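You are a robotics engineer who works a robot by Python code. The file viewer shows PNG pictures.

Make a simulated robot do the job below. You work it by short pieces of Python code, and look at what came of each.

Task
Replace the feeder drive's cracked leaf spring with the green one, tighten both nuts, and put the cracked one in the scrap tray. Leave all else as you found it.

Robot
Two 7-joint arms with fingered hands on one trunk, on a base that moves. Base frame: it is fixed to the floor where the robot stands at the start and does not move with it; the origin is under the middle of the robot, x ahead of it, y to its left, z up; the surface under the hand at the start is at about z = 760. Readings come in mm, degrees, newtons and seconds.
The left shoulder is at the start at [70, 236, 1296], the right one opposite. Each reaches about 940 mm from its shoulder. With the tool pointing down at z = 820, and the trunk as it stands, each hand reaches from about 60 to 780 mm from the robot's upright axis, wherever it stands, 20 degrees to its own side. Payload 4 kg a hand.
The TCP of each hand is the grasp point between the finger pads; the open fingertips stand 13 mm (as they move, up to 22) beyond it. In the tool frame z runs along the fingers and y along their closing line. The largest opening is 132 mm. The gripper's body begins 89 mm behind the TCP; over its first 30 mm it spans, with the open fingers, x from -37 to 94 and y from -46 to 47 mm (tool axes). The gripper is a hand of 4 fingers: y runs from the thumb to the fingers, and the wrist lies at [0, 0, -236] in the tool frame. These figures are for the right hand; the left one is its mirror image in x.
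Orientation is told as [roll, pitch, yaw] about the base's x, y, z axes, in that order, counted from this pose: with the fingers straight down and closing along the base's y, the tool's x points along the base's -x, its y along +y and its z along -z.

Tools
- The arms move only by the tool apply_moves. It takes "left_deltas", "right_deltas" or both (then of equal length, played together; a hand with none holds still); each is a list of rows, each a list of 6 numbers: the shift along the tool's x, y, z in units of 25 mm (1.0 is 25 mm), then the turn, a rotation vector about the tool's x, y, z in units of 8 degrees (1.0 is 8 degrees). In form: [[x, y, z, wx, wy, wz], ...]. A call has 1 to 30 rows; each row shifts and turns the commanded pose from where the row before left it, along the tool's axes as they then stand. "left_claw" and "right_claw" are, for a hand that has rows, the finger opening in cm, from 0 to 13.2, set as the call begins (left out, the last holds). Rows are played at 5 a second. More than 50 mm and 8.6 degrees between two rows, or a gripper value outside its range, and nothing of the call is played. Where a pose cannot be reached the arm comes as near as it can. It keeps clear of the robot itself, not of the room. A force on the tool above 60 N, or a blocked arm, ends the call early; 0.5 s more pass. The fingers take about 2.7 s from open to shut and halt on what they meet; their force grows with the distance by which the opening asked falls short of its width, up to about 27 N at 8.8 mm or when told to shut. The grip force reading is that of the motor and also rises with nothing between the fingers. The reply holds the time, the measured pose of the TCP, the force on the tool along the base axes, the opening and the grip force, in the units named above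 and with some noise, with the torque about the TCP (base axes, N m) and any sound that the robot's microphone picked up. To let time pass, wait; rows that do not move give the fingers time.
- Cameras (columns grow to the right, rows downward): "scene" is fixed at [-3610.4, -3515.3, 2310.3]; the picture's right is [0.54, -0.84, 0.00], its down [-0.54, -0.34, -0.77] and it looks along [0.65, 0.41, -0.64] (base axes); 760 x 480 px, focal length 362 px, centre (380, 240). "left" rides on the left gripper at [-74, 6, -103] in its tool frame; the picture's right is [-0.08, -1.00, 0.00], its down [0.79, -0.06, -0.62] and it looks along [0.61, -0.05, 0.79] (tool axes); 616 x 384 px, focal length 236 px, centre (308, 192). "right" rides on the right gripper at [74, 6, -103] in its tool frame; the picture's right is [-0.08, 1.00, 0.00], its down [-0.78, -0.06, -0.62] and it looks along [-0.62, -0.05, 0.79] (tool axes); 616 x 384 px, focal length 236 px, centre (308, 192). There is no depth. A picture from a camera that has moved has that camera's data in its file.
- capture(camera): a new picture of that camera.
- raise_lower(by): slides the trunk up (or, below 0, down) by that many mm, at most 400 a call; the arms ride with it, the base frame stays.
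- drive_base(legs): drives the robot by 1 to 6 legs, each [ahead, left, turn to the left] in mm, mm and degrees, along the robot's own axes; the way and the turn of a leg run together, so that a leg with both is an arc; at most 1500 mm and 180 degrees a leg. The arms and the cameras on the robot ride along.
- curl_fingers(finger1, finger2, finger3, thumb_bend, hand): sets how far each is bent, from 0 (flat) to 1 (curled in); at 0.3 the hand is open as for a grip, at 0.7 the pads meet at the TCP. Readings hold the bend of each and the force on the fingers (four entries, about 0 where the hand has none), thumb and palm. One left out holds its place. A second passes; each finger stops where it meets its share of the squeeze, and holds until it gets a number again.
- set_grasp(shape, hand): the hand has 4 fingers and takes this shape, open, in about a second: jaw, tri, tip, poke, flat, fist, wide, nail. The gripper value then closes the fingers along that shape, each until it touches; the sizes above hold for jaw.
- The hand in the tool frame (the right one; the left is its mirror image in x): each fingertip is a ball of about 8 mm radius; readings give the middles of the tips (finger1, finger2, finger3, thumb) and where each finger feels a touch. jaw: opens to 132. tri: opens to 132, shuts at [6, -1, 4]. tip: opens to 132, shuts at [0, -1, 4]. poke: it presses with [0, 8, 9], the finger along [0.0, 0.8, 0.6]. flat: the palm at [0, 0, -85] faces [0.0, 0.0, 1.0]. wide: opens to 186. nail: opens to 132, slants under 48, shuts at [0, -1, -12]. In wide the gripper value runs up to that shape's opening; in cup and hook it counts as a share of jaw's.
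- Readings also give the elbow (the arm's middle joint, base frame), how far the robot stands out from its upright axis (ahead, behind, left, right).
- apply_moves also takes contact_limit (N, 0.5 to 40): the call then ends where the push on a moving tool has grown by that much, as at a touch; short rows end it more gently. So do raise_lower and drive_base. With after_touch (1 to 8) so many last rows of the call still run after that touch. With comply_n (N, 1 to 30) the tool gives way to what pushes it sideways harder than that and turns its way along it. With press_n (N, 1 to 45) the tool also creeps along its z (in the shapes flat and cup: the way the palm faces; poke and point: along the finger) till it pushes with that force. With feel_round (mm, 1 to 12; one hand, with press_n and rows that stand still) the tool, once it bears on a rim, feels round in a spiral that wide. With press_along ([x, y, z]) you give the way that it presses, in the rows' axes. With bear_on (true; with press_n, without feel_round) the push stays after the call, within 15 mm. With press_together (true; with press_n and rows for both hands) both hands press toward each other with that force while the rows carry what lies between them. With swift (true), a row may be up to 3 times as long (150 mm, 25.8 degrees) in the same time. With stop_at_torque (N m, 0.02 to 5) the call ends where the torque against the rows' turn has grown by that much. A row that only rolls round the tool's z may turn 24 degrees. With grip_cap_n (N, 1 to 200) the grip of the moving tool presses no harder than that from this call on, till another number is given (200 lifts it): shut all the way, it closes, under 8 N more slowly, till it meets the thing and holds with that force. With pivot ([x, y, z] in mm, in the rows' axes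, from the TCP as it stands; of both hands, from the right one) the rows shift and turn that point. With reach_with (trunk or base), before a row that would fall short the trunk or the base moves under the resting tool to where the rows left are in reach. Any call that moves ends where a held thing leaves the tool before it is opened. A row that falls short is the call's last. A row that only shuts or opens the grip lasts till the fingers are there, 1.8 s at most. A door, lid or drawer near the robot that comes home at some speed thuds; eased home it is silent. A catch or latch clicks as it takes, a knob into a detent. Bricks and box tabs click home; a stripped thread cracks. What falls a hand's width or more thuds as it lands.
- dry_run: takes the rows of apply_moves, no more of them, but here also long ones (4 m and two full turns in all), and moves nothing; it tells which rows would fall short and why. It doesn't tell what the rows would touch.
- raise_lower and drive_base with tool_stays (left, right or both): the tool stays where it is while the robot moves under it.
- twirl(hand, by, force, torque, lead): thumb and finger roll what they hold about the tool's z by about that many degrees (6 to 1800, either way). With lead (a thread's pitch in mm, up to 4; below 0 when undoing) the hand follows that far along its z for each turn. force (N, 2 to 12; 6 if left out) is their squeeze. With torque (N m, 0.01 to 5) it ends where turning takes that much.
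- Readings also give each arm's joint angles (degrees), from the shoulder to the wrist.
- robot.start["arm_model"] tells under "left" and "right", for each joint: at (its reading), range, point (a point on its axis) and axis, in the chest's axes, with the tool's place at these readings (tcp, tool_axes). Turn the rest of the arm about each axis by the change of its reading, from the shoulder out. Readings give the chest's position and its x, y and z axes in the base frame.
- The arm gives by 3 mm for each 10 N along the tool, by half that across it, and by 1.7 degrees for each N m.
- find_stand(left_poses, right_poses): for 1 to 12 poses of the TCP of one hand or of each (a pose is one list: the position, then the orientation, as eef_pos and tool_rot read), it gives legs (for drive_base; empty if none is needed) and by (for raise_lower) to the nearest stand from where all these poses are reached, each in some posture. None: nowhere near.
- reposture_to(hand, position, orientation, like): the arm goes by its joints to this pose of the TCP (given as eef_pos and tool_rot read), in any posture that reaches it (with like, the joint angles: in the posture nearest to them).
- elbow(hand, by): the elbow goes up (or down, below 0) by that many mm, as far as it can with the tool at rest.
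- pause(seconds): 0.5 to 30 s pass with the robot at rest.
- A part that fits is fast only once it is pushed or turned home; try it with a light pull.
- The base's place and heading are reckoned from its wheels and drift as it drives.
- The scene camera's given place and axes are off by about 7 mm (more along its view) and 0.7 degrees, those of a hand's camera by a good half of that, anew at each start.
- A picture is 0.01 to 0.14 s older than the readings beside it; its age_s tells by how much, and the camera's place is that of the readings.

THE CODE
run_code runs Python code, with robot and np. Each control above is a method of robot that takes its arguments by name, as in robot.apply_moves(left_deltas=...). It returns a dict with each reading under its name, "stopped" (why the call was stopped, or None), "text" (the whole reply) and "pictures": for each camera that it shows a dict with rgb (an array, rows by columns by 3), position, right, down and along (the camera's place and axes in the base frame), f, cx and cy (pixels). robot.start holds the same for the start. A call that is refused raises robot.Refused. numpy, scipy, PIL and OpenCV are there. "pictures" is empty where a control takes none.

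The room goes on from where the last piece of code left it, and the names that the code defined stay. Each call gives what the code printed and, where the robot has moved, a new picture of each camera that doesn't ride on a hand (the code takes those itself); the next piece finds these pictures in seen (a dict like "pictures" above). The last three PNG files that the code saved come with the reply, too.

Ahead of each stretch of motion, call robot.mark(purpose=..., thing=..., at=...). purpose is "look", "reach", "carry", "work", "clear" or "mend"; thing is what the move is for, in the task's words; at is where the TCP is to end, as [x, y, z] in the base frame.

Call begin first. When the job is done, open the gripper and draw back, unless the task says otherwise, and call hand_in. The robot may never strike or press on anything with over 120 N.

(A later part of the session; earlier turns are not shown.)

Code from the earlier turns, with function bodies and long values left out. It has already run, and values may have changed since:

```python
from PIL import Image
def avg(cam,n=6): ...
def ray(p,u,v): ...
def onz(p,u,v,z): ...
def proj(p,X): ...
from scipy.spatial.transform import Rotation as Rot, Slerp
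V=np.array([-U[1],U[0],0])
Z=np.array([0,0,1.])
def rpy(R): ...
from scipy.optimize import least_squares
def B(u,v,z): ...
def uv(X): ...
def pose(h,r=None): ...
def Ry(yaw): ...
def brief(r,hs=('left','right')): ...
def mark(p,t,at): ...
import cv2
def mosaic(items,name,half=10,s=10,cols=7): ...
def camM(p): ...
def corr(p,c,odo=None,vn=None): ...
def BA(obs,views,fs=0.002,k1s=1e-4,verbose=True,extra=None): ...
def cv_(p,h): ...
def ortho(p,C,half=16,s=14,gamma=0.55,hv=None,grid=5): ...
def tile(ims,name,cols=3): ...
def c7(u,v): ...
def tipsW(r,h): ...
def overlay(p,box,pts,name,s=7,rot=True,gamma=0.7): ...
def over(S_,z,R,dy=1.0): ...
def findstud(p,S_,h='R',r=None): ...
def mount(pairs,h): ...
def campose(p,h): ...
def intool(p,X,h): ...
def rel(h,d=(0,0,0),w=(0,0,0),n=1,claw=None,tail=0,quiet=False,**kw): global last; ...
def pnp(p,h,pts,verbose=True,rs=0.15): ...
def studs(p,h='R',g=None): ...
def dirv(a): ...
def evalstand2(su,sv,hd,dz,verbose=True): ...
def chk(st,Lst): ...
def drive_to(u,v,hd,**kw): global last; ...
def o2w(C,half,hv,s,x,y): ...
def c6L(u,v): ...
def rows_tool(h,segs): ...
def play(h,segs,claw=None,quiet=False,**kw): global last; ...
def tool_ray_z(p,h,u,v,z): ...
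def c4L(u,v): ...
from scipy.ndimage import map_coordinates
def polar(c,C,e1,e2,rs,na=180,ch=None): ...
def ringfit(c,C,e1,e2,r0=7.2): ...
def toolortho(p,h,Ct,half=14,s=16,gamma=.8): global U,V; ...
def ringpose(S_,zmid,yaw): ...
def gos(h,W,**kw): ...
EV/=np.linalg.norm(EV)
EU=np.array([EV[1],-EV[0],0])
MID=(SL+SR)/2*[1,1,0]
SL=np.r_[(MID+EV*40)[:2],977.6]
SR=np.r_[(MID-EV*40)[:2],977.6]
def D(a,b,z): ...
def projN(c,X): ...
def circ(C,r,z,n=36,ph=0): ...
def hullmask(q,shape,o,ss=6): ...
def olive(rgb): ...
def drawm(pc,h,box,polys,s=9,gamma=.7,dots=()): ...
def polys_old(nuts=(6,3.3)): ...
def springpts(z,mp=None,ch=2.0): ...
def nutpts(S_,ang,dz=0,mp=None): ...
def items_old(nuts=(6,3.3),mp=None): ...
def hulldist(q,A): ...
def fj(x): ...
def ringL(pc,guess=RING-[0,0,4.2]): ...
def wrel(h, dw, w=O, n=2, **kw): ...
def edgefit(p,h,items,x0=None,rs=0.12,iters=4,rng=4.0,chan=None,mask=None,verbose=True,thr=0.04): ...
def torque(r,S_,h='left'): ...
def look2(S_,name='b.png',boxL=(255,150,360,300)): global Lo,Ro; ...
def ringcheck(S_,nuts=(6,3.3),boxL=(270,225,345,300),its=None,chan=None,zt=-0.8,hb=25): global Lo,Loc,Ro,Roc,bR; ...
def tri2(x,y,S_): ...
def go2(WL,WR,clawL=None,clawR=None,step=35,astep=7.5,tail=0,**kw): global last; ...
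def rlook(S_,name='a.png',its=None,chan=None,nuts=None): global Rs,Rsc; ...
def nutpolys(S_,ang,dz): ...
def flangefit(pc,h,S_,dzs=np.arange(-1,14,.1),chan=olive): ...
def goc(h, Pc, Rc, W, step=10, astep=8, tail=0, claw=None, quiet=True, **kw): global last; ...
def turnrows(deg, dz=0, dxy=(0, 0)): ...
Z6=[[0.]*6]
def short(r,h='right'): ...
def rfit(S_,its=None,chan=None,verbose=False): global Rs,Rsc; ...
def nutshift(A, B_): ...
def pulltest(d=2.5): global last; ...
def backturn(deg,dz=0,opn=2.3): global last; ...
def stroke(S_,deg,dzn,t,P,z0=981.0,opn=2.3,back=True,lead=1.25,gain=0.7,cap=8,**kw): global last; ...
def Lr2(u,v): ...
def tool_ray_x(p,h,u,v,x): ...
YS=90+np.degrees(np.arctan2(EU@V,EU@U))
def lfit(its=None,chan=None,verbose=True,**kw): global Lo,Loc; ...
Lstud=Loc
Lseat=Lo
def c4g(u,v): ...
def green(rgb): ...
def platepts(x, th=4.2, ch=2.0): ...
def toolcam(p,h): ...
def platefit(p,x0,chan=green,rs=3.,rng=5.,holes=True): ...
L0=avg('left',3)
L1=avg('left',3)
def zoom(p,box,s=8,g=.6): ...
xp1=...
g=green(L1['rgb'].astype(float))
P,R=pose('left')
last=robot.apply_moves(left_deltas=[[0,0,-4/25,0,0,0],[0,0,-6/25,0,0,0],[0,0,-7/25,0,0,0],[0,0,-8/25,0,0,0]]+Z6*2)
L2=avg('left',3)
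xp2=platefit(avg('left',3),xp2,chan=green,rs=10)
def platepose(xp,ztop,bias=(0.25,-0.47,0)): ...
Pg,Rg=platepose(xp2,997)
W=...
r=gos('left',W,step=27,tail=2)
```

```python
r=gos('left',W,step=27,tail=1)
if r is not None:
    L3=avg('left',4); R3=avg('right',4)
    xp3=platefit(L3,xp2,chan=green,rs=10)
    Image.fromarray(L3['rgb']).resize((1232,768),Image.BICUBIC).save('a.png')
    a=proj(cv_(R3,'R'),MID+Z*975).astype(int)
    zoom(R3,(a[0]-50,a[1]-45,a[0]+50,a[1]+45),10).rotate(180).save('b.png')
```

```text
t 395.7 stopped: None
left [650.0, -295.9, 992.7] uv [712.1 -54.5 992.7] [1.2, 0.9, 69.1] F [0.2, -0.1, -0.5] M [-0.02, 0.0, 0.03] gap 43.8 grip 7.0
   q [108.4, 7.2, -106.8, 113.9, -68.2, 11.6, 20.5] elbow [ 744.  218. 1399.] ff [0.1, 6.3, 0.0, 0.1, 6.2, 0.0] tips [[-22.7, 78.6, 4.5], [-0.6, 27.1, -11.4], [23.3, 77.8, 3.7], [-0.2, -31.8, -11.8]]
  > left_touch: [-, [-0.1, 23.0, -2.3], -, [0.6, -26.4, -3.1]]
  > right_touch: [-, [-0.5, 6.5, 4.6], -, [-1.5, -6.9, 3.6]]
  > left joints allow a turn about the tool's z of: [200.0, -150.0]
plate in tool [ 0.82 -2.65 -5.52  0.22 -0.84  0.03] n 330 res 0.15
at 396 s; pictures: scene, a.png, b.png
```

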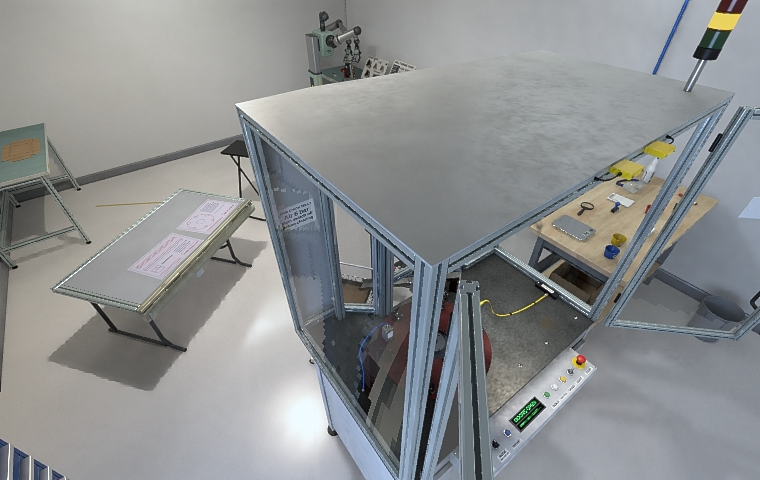

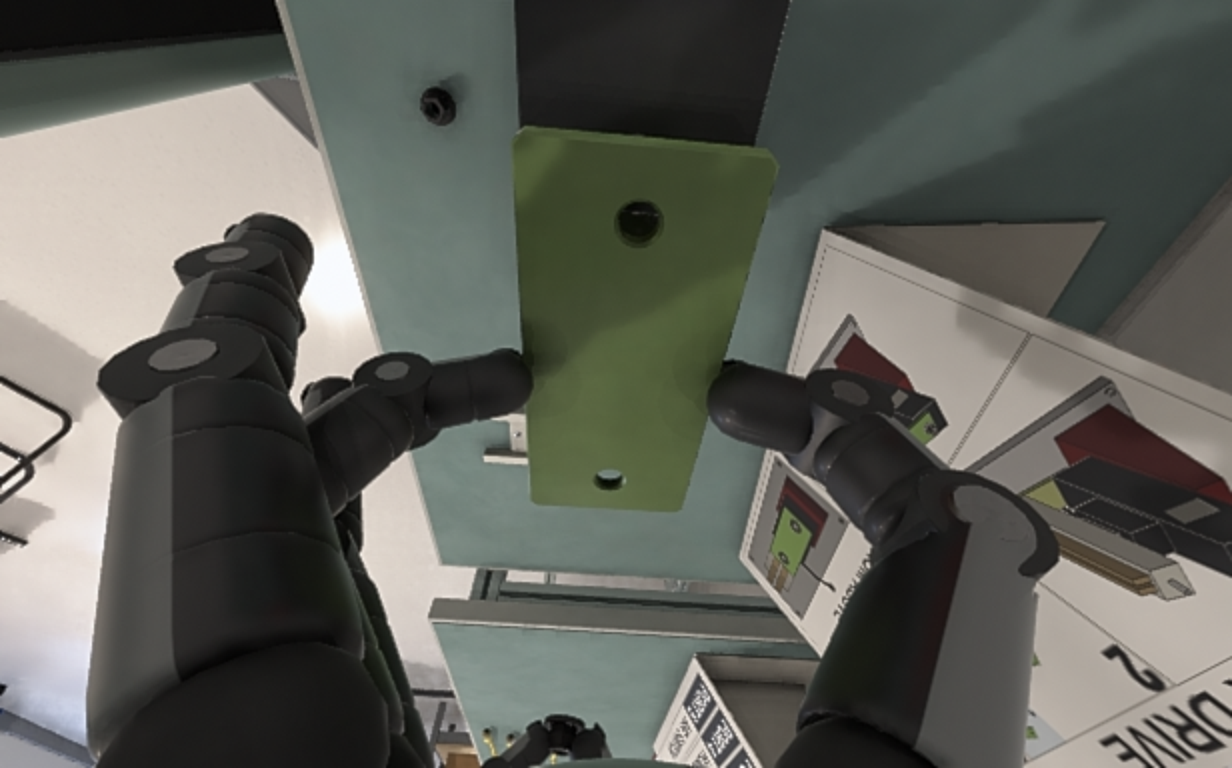

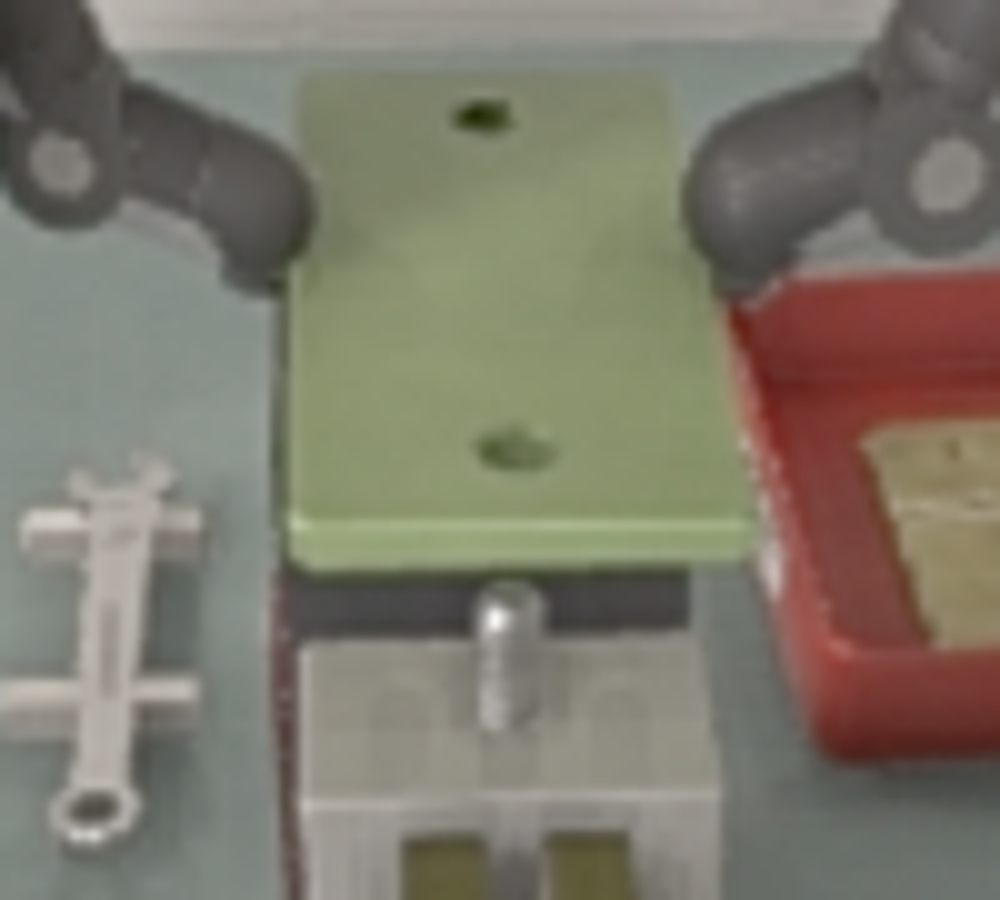

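```python
def plateworld(p,xp):
    P,R=campose(p,'left'); Rp=R@Rot.from_rotvec(np.radians(xp[3:])).as_matrix(); c=P+R@np.array(xp[:3])
    return c,Rp
c,Rp=plateworld(L3,xp3); P,R=campose(L3,'left')
print('tcp',uv(P),rpy(R)); print('plate',uv(c),rpy(Rp),'holes',uv(c-40*Rp[:,0]),uv(c+40*Rp[:,0])); print(uv(SL),uv(SR))
pw=P+platepts(xp3)@R.T
def studpolys(S_): return [circ(S_,3.2,977.6),circ(S_,4,976.5),circ(S_,4,962.8)]
hs=[circ(c+s*40*Rp[:,0],4.5,(c+s*40*Rp[:,0])[2]) for s in (-1,1)]
pl=[pw[0::2],pw[1::2]]+hs+studpolys(SL)+studpolys(SR)
a=proj(cv_(R3,'R'),MID+Z*975).astype(int); bR=(a[0]-35,a[1]-45,a[0]+35,a[1]+40)
tile([drawm(L3,'left',(295,85,345,145),pl,12,gamma=.45),drawm(R3,'right',bR,pl,10),drawm(L3,'left',(295,85,345,145),[],12,gamma=.45),drawm(R3,'right',bR,[],10)],'a.png',2)
tile([zoom(q,(230,0,420,150),4,.5) for q in (L3,Lseat,Lstud)],'b.png',2)
for q in (Lseat,Lstud): P_,R_=campose(q,'left'); print(uv(P_),rpy(R_))
```

```text
tcp [712.16 -54.98 991.37] [ 1.36  0.98 69.18]
plate [714.93 -55.74 996.84] [ 1.14  0.14 69.13] holes [715.47 -15.75 996.74] [714.39 -95.74 996.93]
[713.54 -12.97 977.6 ] [712.63 -92.96 977.6 ]
[712.08 -58.99 967.29] [ 0.45  0.1  69.22]
[711.85 -62.28 997.74] [-0.03 -0.19 69.43]
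at 396 s; pictures: a.png, b.png
```

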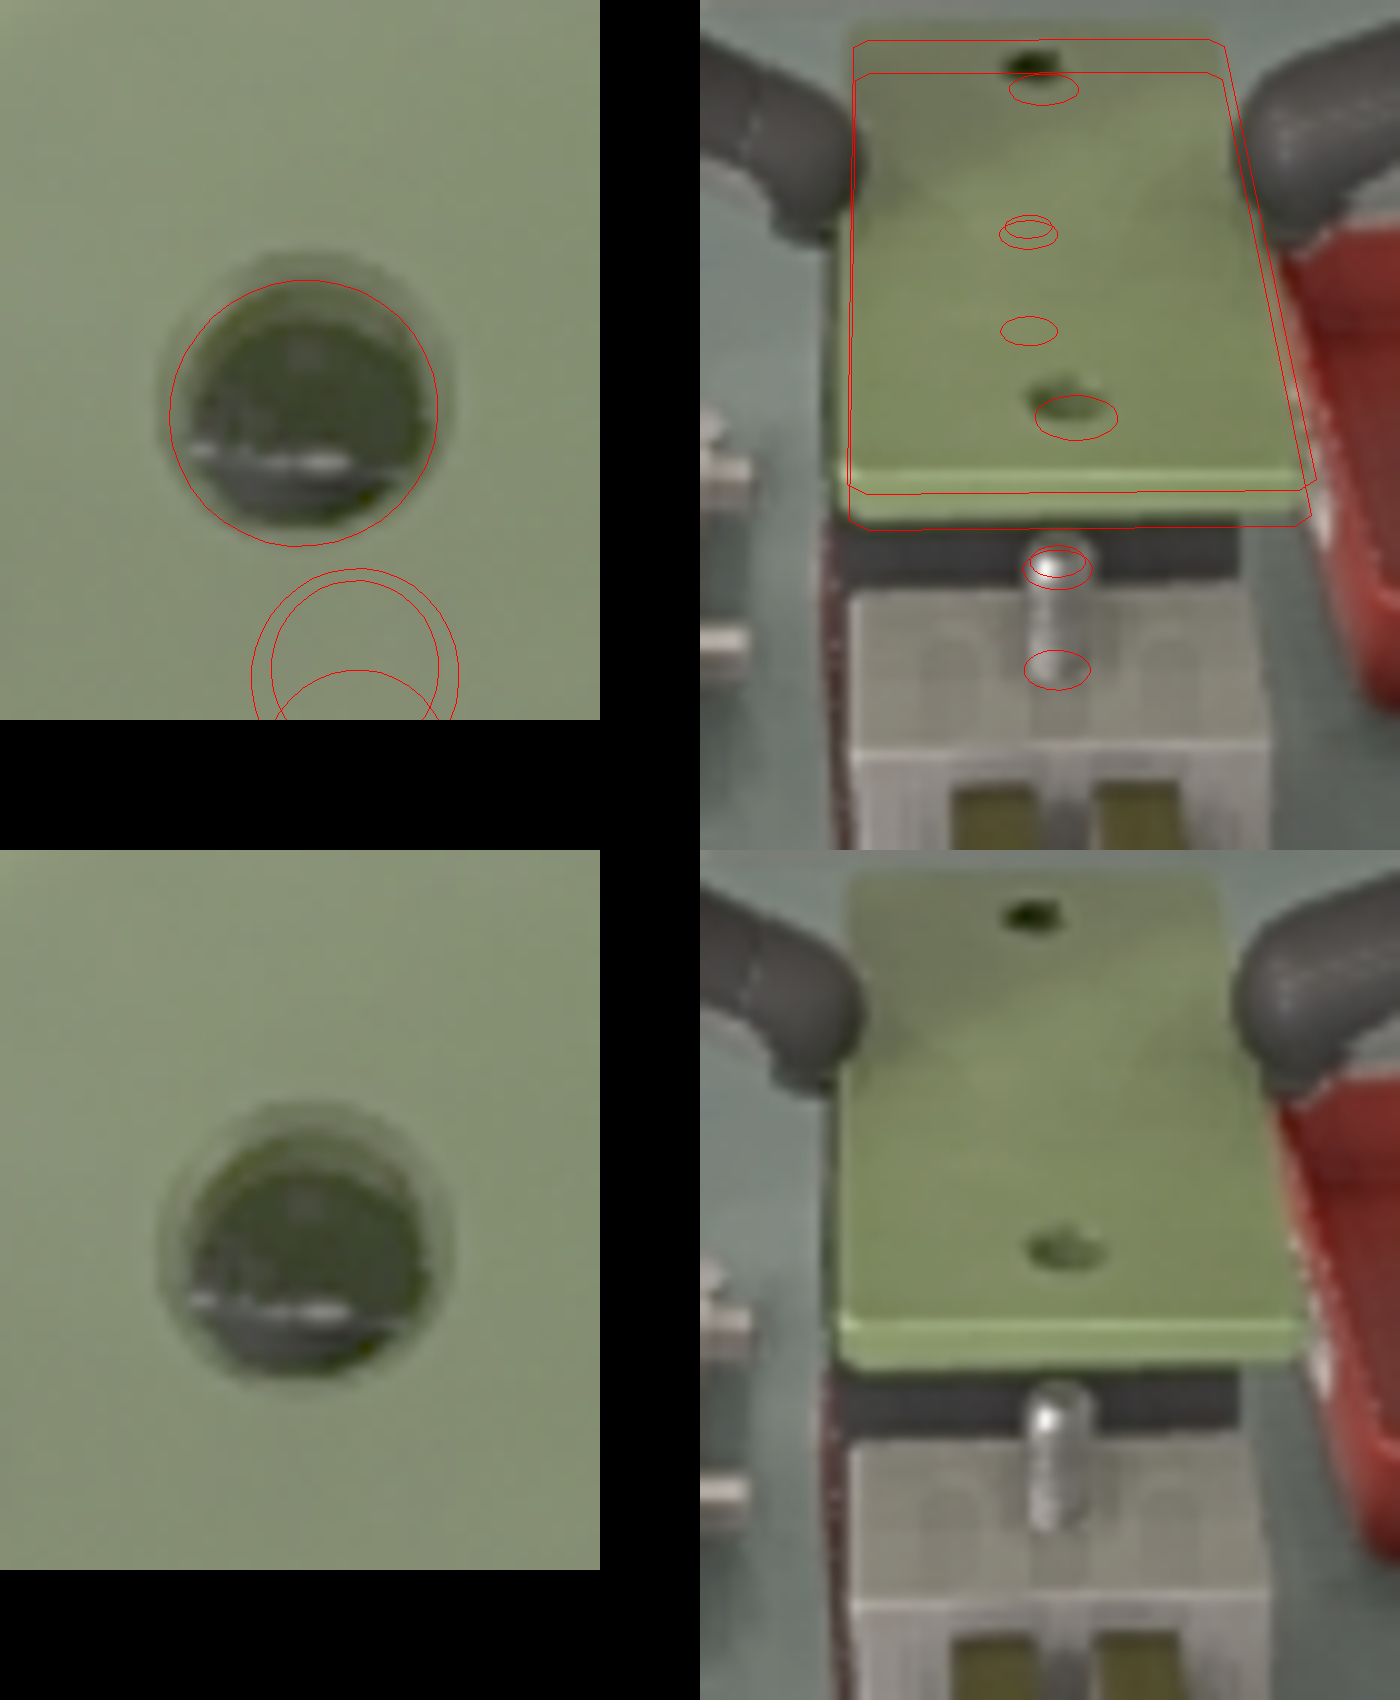

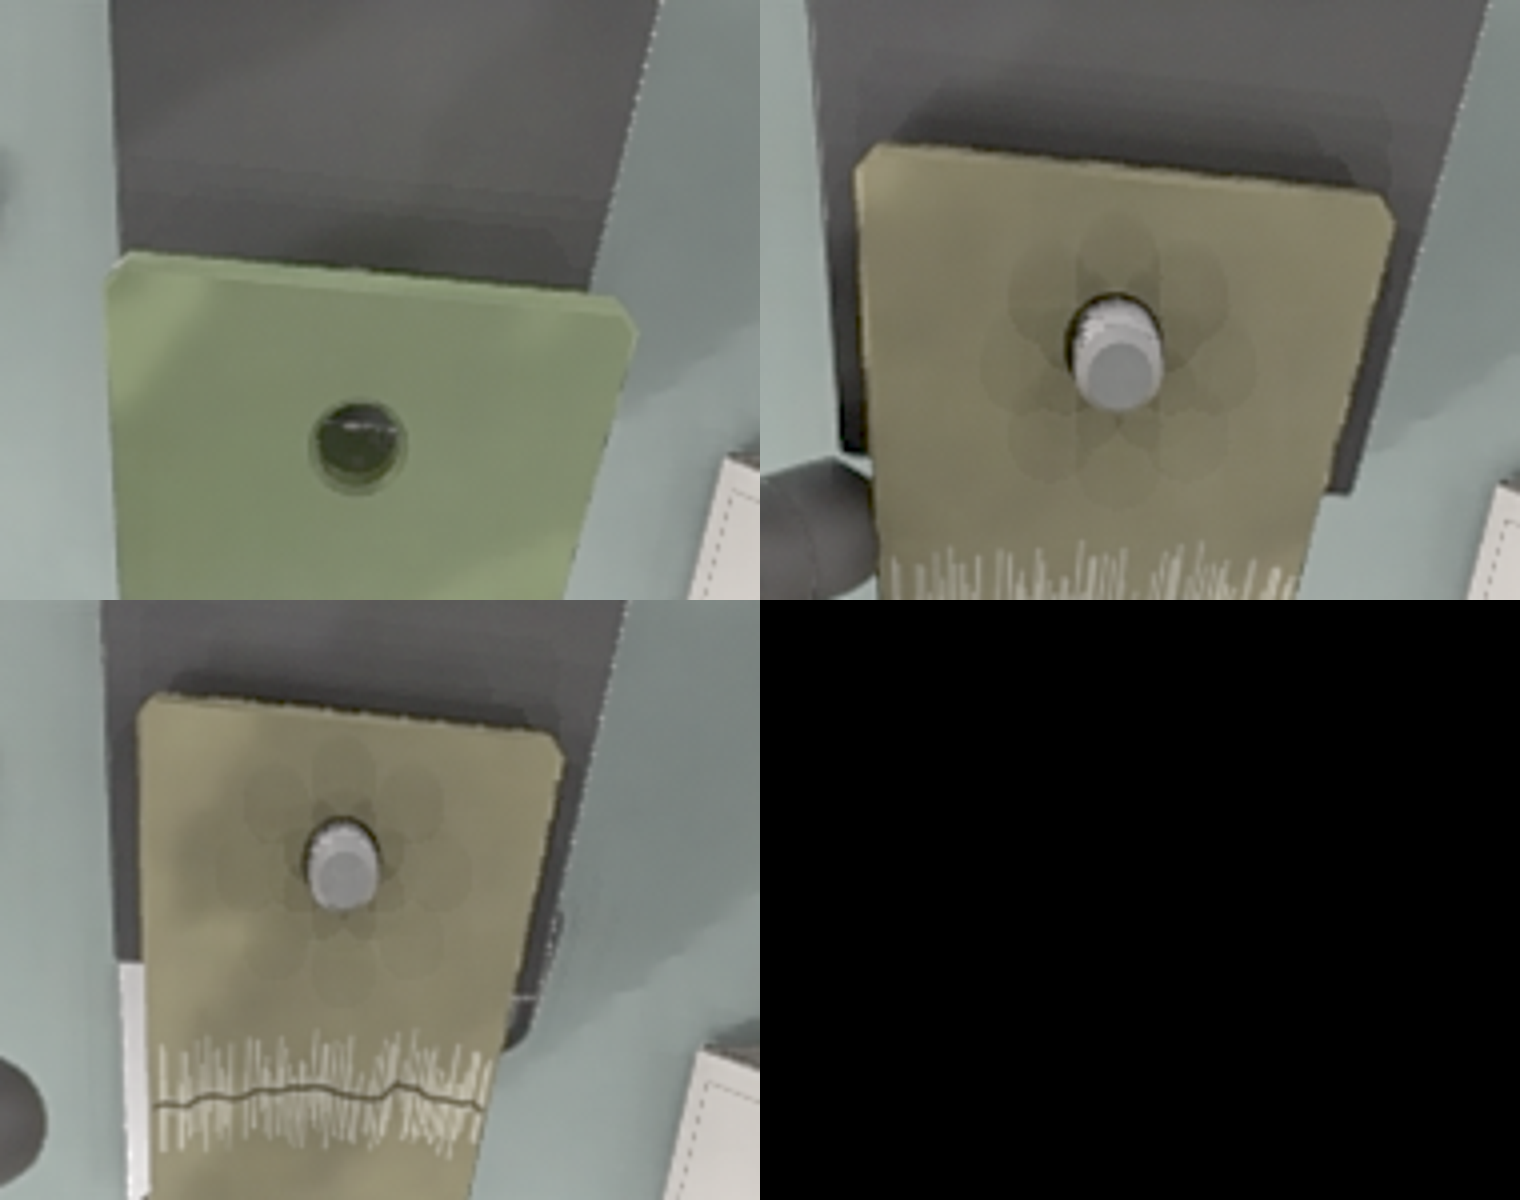

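```python
for q,px in ((Lseat,(319.75,94.0)),(Lstud,(316,69.5))):
    print(uv(onz(cv_(q,'L'),*px,977.6)))
# the black block's side edges
def blockedges(p,rows):
    g=cv2.GaussianBlur(p['rgb'].astype(float),(0,0),.5); ch=g[...,1]
    out=[]
    for y in rows:
        pr=ch[y]; gr=np.gradient(pr)
        xs=np.arange(616)+.5
        e=[]
        for lo,hi,sg in ((235,275,-1),(365,425,1)):
            m=lo+np.argmax(sg*gr[lo:hi]); w=np.clip(sg*gr[m-2:m+3],0,None); e.append((w*xs[m-2:m+3]).sum()/w.sum())
        out.append((e[0],e[1],y+.5))
    return np.array(out)
def blockmid(p,rows,wid=57.):
    c=cv_(p,'L'); E=blockedges(p,rows); res=[]
    fl=np.polyfit(E[:,2],E[:,0],1); fr=np.polyfit(E[:,2],E[:,1],1)
    for y in (rows[0]+5,rows[-1]-5):
        dl=ray(c,np.polyval(fl,y),y)
        # matching point on the other edge: same direction seen along EU
        f=lambda yy: (lambda d: np.arctan2(d@EV,-d[2]))(ray(c,np.polyval(fr,yy),yy))-np.arctan2(dl@EV,-dl[2])
        from scipy.optimize import brentq
        y2=brentq(f,y-40,y+40); dr=ray(c,np.polyval(fr,y2),y2)
        nl=dl/np.hypot(dl@EV,dl[2]); nr=dr/np.hypot(dr@EV,dr[2]); s=wid/((nr-nl)@EU)
        X=c['position']+s*(nl+nr)/2; res.append([(X-MID)@EU,(X-MID)@EV,X[2]])
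    return np.array(res)
for q,rows in ((Lseat,range(3,35)),(Lstud,range(3,25)),(L3,range(3,55))): print(blockmid(q,list(rows)).round(2))
```

```text
[714.36 -12.15 977.6 ]
[713.2  -13.11 977.6 ]
[[  0.51  63.45 966.13]
 [  0.51  57.5  966.  ]]
[[ -0.6   59.97 966.86]
 [ -0.55  56.04 966.64]]
[[  1.06  67.02 964.76]
 [  1.07  51.95 964.82]]
at 396 s; pictures: none, as the robot has not moved
```

```python
P,R=campose(L3,'left'); c,Rp=plateworld(L3,xp3)
_,Rg=platepose(xp3,0)
cg=c+B(-0.5,2.5,0); cg[2]=984.5
Pg=cg-Rg@np.array(xp3[:3]); print(uv(Pg),rpy(Rg))
mark('carry','green leaf spring',Pg)
goc('left',P,R,[(Pg,Rg)],step=5,tail=2,quiet=False)
def platecheck(x0):
    global L3,R3,xp3
    L3=avg('left',3); R3=avg('right',3); xp3=platefit(L3,x0,chan=green,rs=10)
    c,Rp=plateworld(L3,xp3); P,R=campose(L3,'left')
    print('tcp',uv(P),rpy(R)); print('plate',uv(c),rpy(Rp),'holes',uv(c-40*Rp[:,0]),uv(c+40*Rp[:,0])); print('block',blockmid(L3,list(range(3,45))).round(2))
    pw=P+platepts(xp3)@R.T
    hs=[circ(c+s*40*Rp[:,0],4.5,(c+s*40*Rp[:,0])[2]) for s in (-1,1)]
    pl=[pw[0::2],pw[1::2]]+hs+studpolys(SL)+studpolys(SR)
    a=proj(cv_(R3,'R'),MID+Z*975).astype(int); bR=(a[0]-35,a[1]-35,a[0]+35,a[1]+30)
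    tile([drawm(L3,'left',(295,85,345,135),pl,12,gamma=.45),drawm(R3,'right',bR,pl,10),drawm(L3,'left',(295,85,345,135),[],12,gamma=.45),drawm(R3,'right',bR,[],10)],'a.png',2)
platecheck(xp3)
```

```text
[711.79 -52.43 978.97] [-0.03  0.37 69.28]
t 397.2 stopped: None
left [649.7, -294.4, 979.5] uv [711.3 -53.2 979.5] [-0.3, 0.1, 69.1] F [0.7, -0.6, -0.4] M [0.01, 0.01, 0.02] gap 43.8 grip 6.8
   q [107.4, 6.0, -108.0, 114.4, -68.3, 8.8, 21.7] elbow [ 752.  216. 1391.] ff [0.0, 6.3, 0.1, 0.0, 6.3, 0.0] tips [[-22.7, 78.6, 4.5], [-0.6, 27.1, -11.4], [23.3, 77.8, 3.7], [-0.2, -31.8, -11.8]]
  > left_mean force: [0.15, -0.22, -0.95]
  > left_touch: [-, [-0.4, 23.5, -2.8], -, [0.5, -27.1, -2.5]]
  > right_mean force: [-0.21, 0.0, 0.35]
  > right_touch: [-, [-0.1, 6.6, 4.9], -, [-1.9, -7.3, 2.5]]
  > left joints allow a turn about the tool's z of: [200.0, -150.0]
plate in tool [ 0.82 -2.82 -5.5  -0.01 -0.86 -0.01] n 334 res 0.17
tcp [711.24 -53.25 979.69] [-0.21  0.13 69.13]
plate [714.03 -54.09 985.2 ] [-0.2  -0.73 69.14] holes [714.56 -14.1  985.71] [713.5  -94.09 984.68]
block [[  1.29  69.27 966.61]
 [  1.26  59.29 966.57]]
at 397 s; pictures: scene, a.png
```

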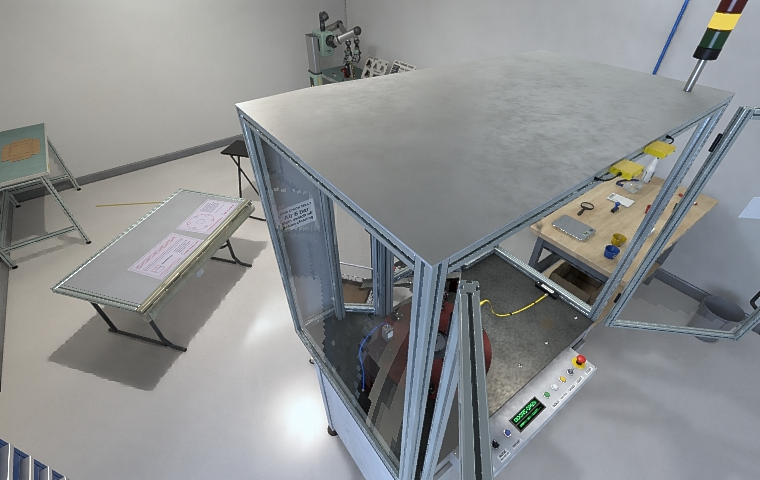

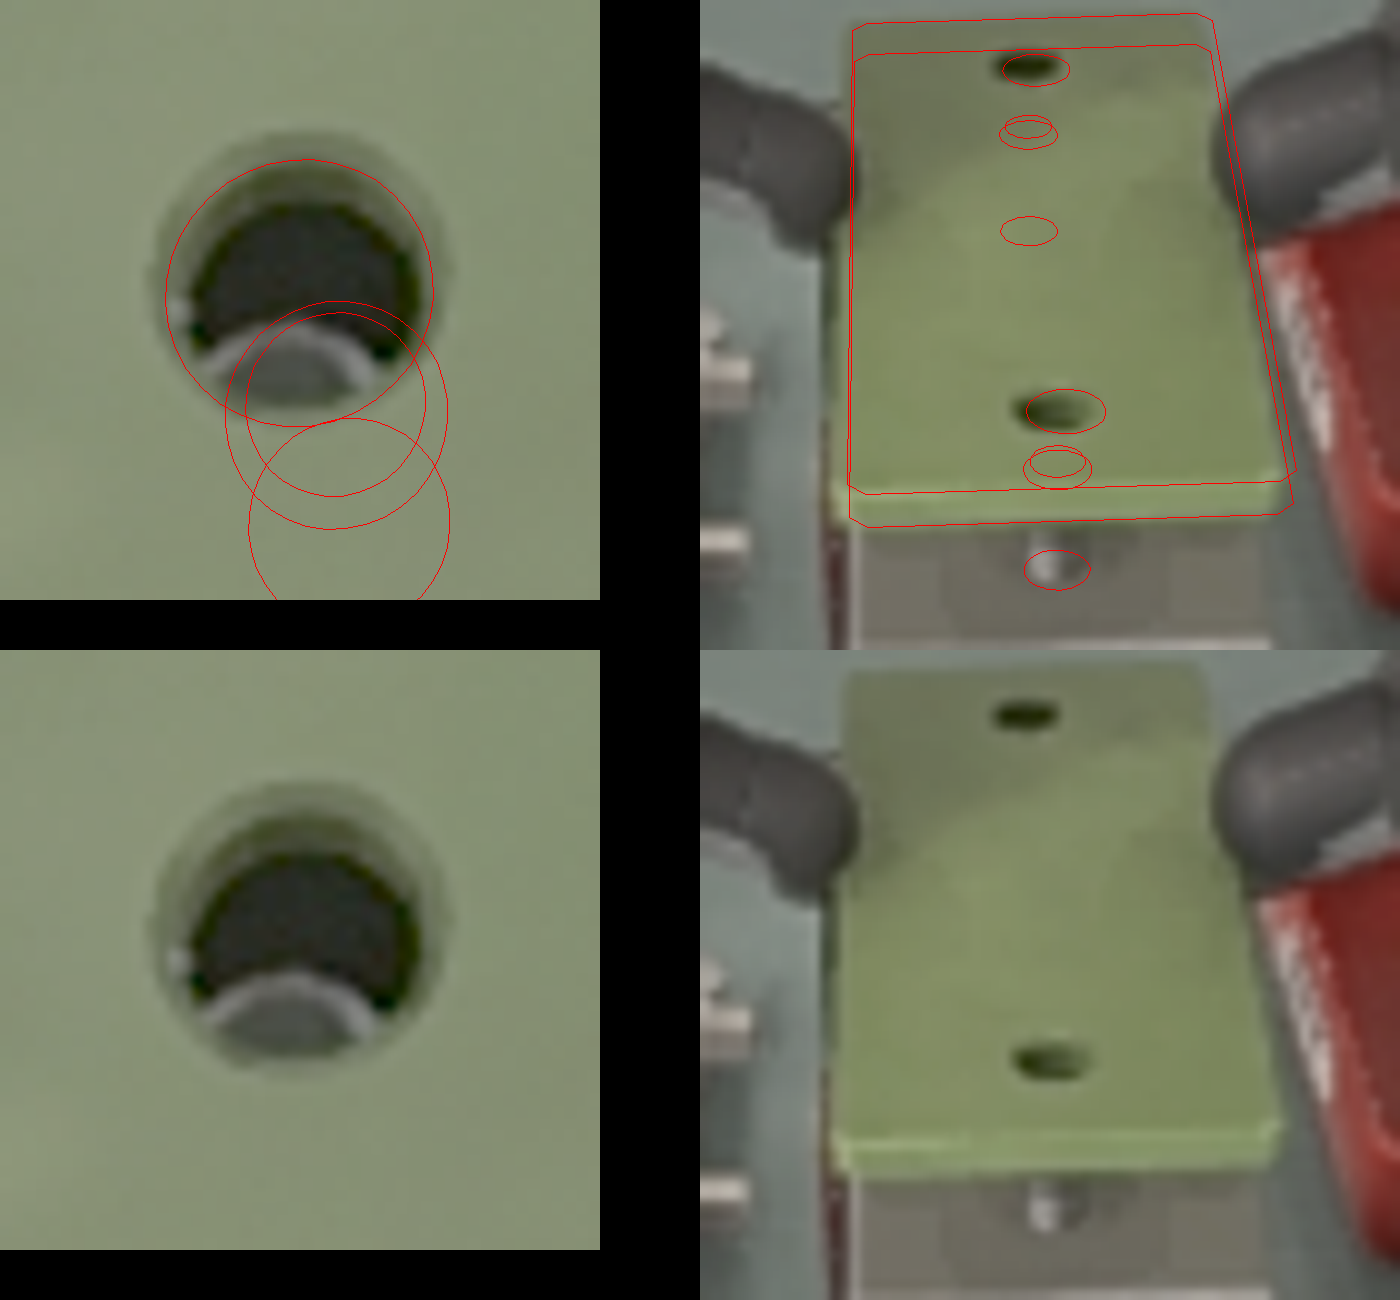

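```python
P,R=campose(L3,'left')
d=R.T@B(0.7,2.0,0)
mark('carry','green leaf spring',P+B(0.7,2.0,-18))
rows=[[float(d[0]/25),float(d[1]/25),0.5/25,0,0,-0.25/8],[0,0,1/25,0,0,0]]+[[0,0,1.2/25,0,0,0]]*5+[[0,0,2/25,0,0,0]]*4+[[0,0,1/25,0,0,0]]*3+Z6*2
last=robot.apply_moves(left_deltas=rows,contact_limit=3); brief(last,('left',))
platecheck(xp3)
Image.fromarray(L3['rgb']).resize((1232,768),Image.BICUBIC).save('b.png')
```

```text
t 399.7 stopped: stopped in row 10 (left hand): the force on the tool changed by as much as was asked; the commanded pose now lies on the row's line, as far along as the tool got
left [648.8, -291.7, 970.9] uv [709.5 -51.  970.9] [-0.1, 0.1, 69.5] F [1.5, -0.1, -0.9] M [0.0, -0.01, -0.06] gap 43.3 grip 7.0
   q [106.3, 6.0, -108.8, 114.3, -68.1, 7.6, 21.9] elbow [ 751.  213. 1386.] ff [0.1, 5.5, 0.0, 0.1, 7.3, 0.0] tips [[-22.7, 78.6, 4.5], [-0.6, 27.1, -11.4], [23.3, 77.8, 3.7], [0.3, -32.7, -12.1]]
  > left_touch: [-, [1.6, 21.9, -2.8], -, [-0.4, -27.8, -2.2]]
  > right_touch: [-, [0.5, 6.1, 5.6], -, [-0.9, -7.0, 3.0]]
  > left joints allow a turn about the tool's z of: [200.0, -150.0]
  > stopped in row 10 (left hand): the force on the tool changed by as much as was asked; the commanded pose now lies on the row's line, as far along as the tool got
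plate in tool [ 0.95 -3.3  -5.14 -0.98 -8.4   0.29] n 304 res 0.15
tcp [710.33 -51.67 969.85] [-0.15  0.02 69.48]
plate [713.61 -52.65 974.99] [ 0.86 -8.37 69.13] holes [714.14 -13.08 980.82] [713.08 -92.22 969.17]
block [[  0.64  70.81 965.95]
 [  0.64  61.61 965.86]]
at 400 s; pictures: scene, a.png, b.png
```

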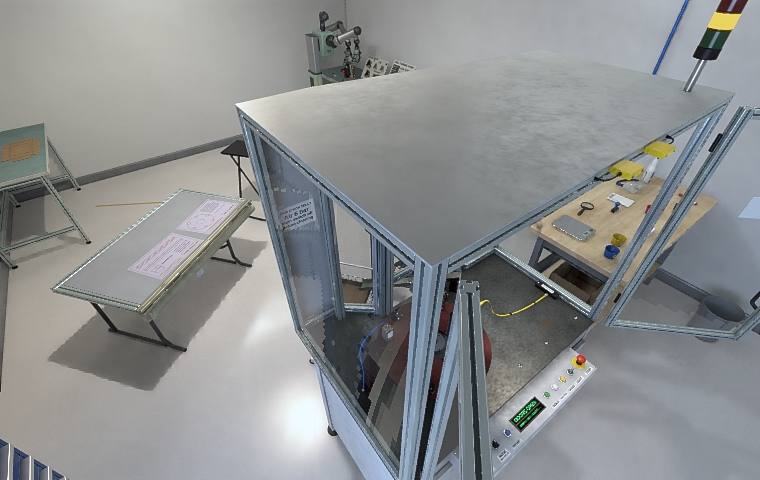

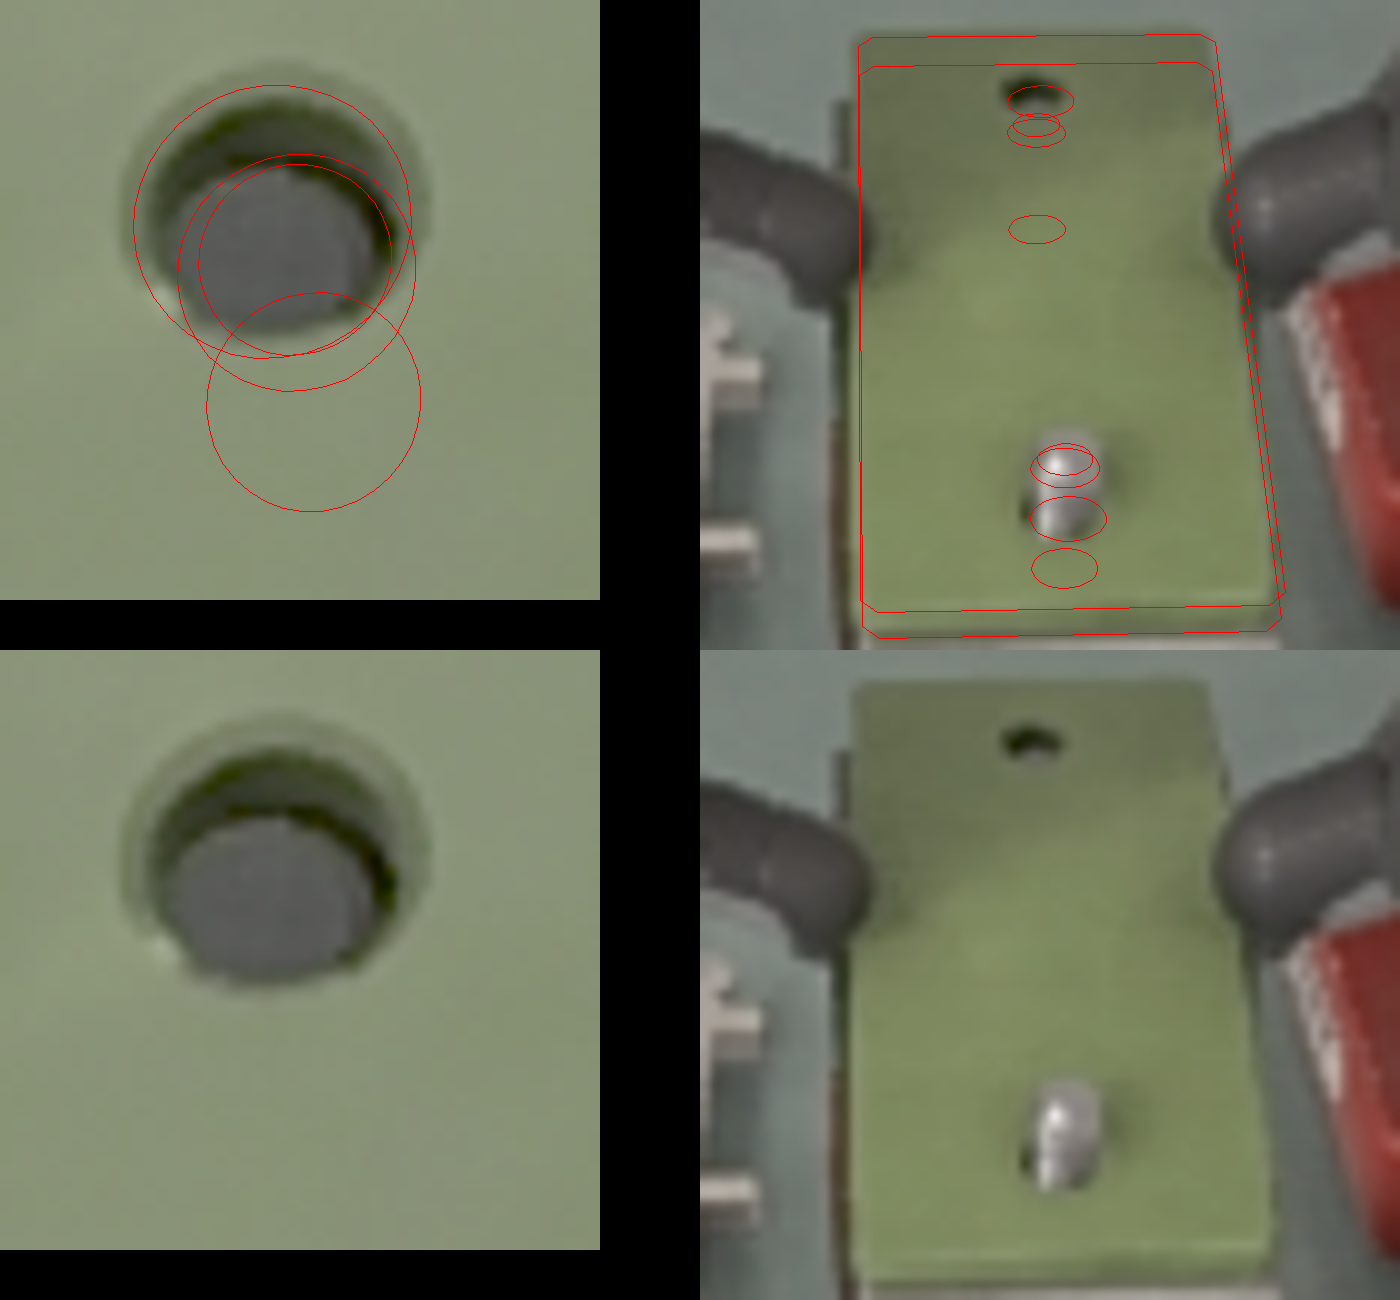

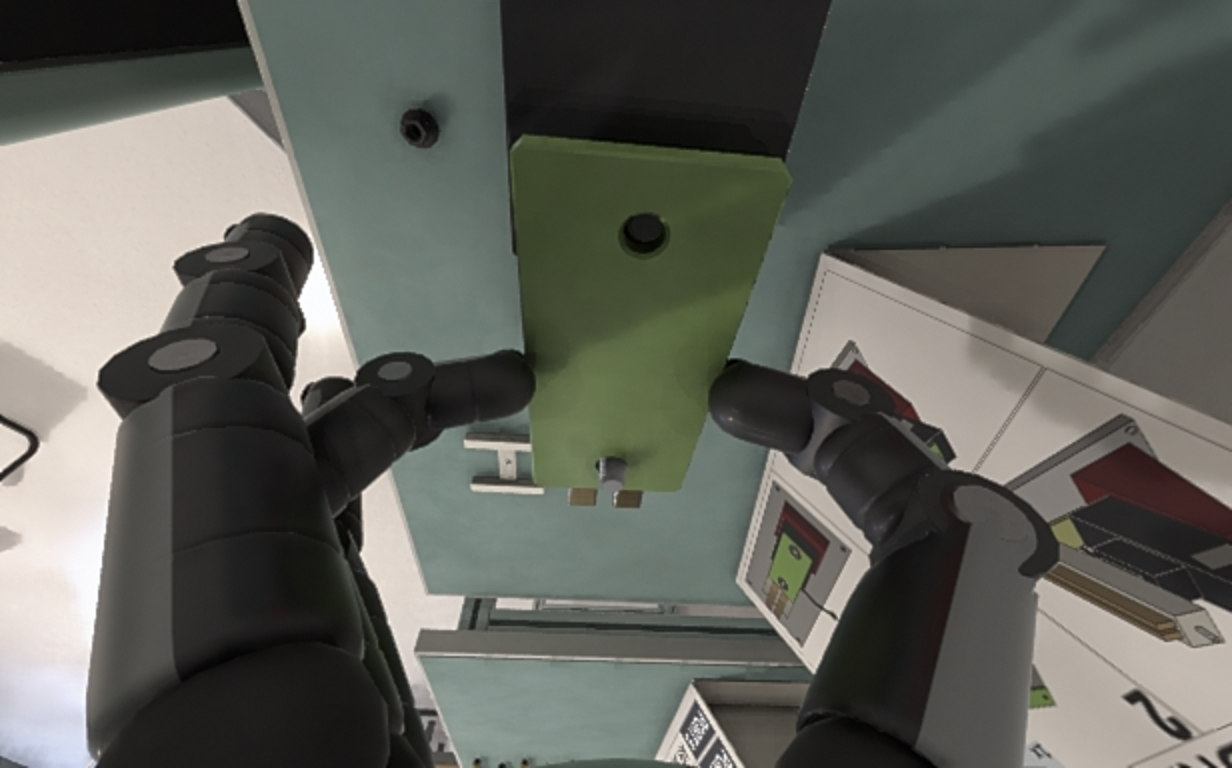

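```python
P,R=campose(L3,'left')
d=R.T@B(1.4,0.3,0)
mark('carry','green leaf spring',P+B(1.4,0.3,-8))
rows=[[float(d[0]/25),float(d[1]/25),-0.3/25,0,0,0],[0,0,0,0,0,0]]+[[0,0,1/25,0,0,0]]*5+Z6*2
last=robot.apply_moves(left_deltas=rows,contact_limit=5); brief(last,('left',))
platecheck(xp3)
```

```text
t 401.7 stopped: None
left [651.2, -292.7, 964.9] uv [712.1 -51.1 964.9] [-0.2, 0.0, 69.7] F [0.0, 2.1, 1.0] M [-0.03, 0.0, -0.01] gap 39.5 grip 6.8
   q [105.8, 5.9, -109.2, 113.6, -67.8, 7.2, 21.3] elbow [ 750.  214. 1380.] ff [0.0, 7.5, 0.0, 0.1, 7.1, 0.0] tips [[-22.7, 78.6, 4.5], [0.7, 28.5, -9.8], [23.3, 77.8, 3.7], [0.0, -32.1, -11.8]]
  > left_mean force: [0.53, 2.18, 0.7]
  > left_touch: [-, [0.0, 24.1, -3.0], -, [0.2, -26.1, -2.9]]
  > right_mean force: [0.38, 0.13, -0.47]
  > right_touch: [-, [0.1, 5.7, 5.1], -, [-0.7, -7.4, 2.2]]
  > left joints allow a turn about the tool's z of: [200.0, -150.0]
plate in tool [ 0.65 -1.76 -5.71  0.74 -4.25  0.13] n 314 res 0.17
tcp [712.44 -51.82 964.92] [-0.12  0.08 69.73]
plate [714.19 -52.47 970.63] [-0.85 -4.17 69.63] holes [714.38 -12.57 973.54] [714.   -92.36 967.72]
block [[  0.58  70.42 965.17]
 [  0.58  61.58 964.99]]
at 402 s; pictures: scene, a.png
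```

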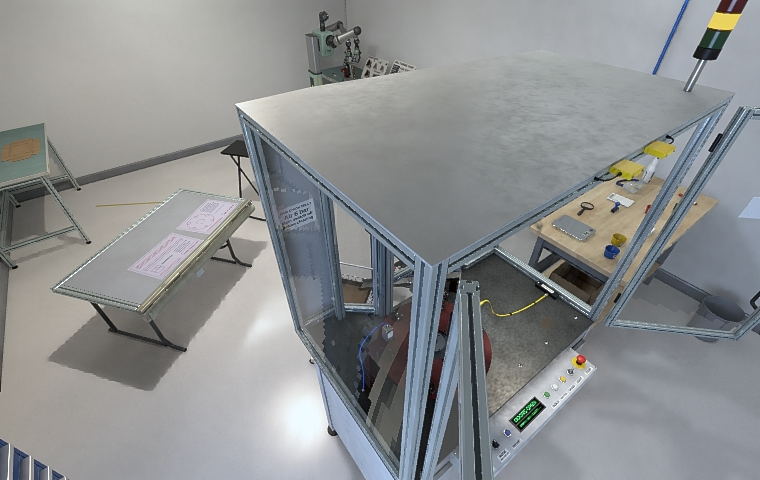

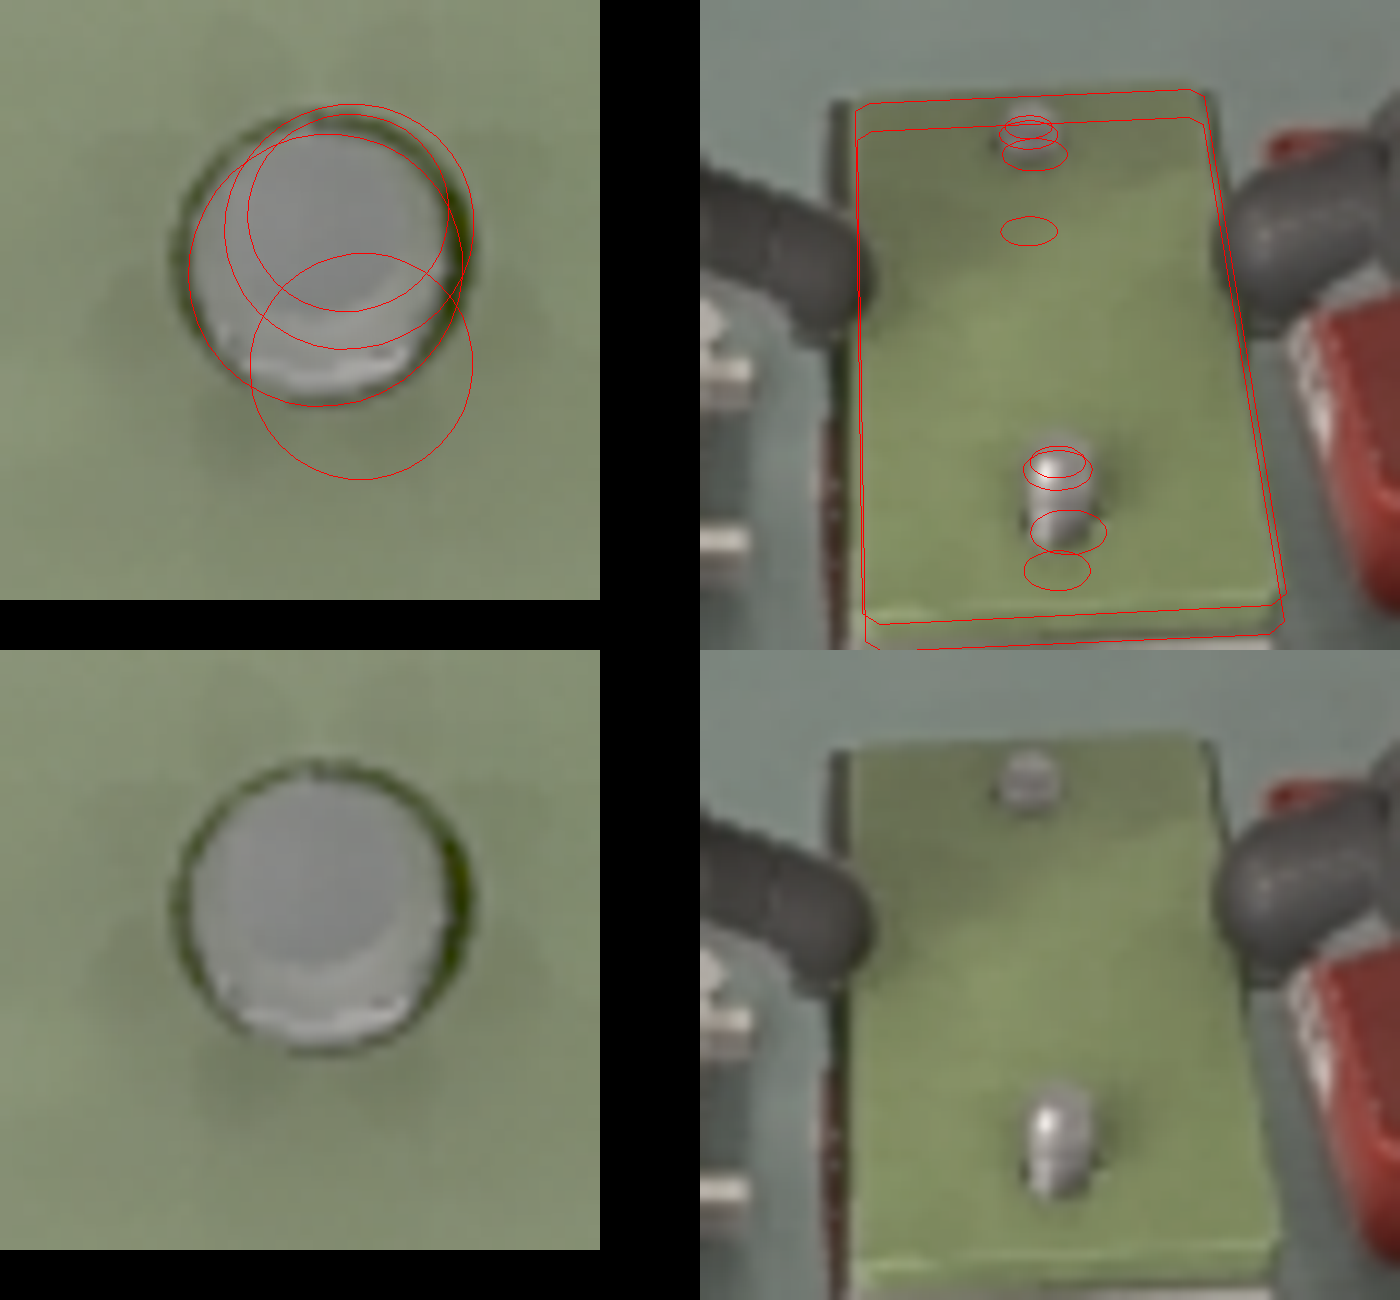

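```python
P,R=campose(L3,'left')
d=R.T@B(0,0.6,0)
mark('carry','green leaf spring',P+B(0,0.6,-4))
rows=[[float(d[0]/25),float(d[1]/25),1/25,0,0,0]]+[[0,0,1/25,0,0,0]]*3+Z6*2
last=robot.apply_moves(left_deltas=rows,contact_limit=4); brief(last,('left',))
platecheck(xp3)
```

```text
t 403.1 stopped: None
left [651.8, -292.2, 961.6] uv [712.5 -50.4 961.6] [-0.2, 0.0, 69.6] F [1.5, 0.0, 0.5] M [-0.01, 0.03, -0.02] gap 39.5 grip 6.8
   q [105.4, 5.9, -109.6, 113.6, -67.6, 6.7, 21.2] elbow [ 757.  213. 1381.] ff [0.0, 7.6, 0.0, 0.1, 7.3, 0.1] tips [[-22.7, 78.6, 4.5], [0.4, 28.3, -10.8], [23.3, 77.8, 3.7], [0.0, -32.1, -11.8]]
  > left_mean force: [0.69, 0.02, 0.72]
  > left_touch: [-, [-0.4, 23.9, -3.1], -, [-1.1, -26.9, -3.4]]
  > right_mean force: [0.08, -0.29, 0.01]
  > right_touch: [-, [-0.1, 5.8, 4.9], -, [-0.9, -6.5, 2.8]]
  > left joints allow a turn about the tool's z of: [200.0, -150.0]
plate in tool [ 0.93 -2.01 -5.8  -0.09 -0.48  0.11] n 321 res 0.21
tcp [711.45 -50.37 961.71] [-0.12  0.08 69.46]
plate [713.44 -51.31 967.51] [-0.03 -0.41 69.35] holes [713.82 -11.32 967.8 ] [713.06 -91.31 967.23]
block [[  0.26  72.04 965.84]
 [  0.24  63.55 965.81]]
at 403 s; pictures: scene, a.png
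```

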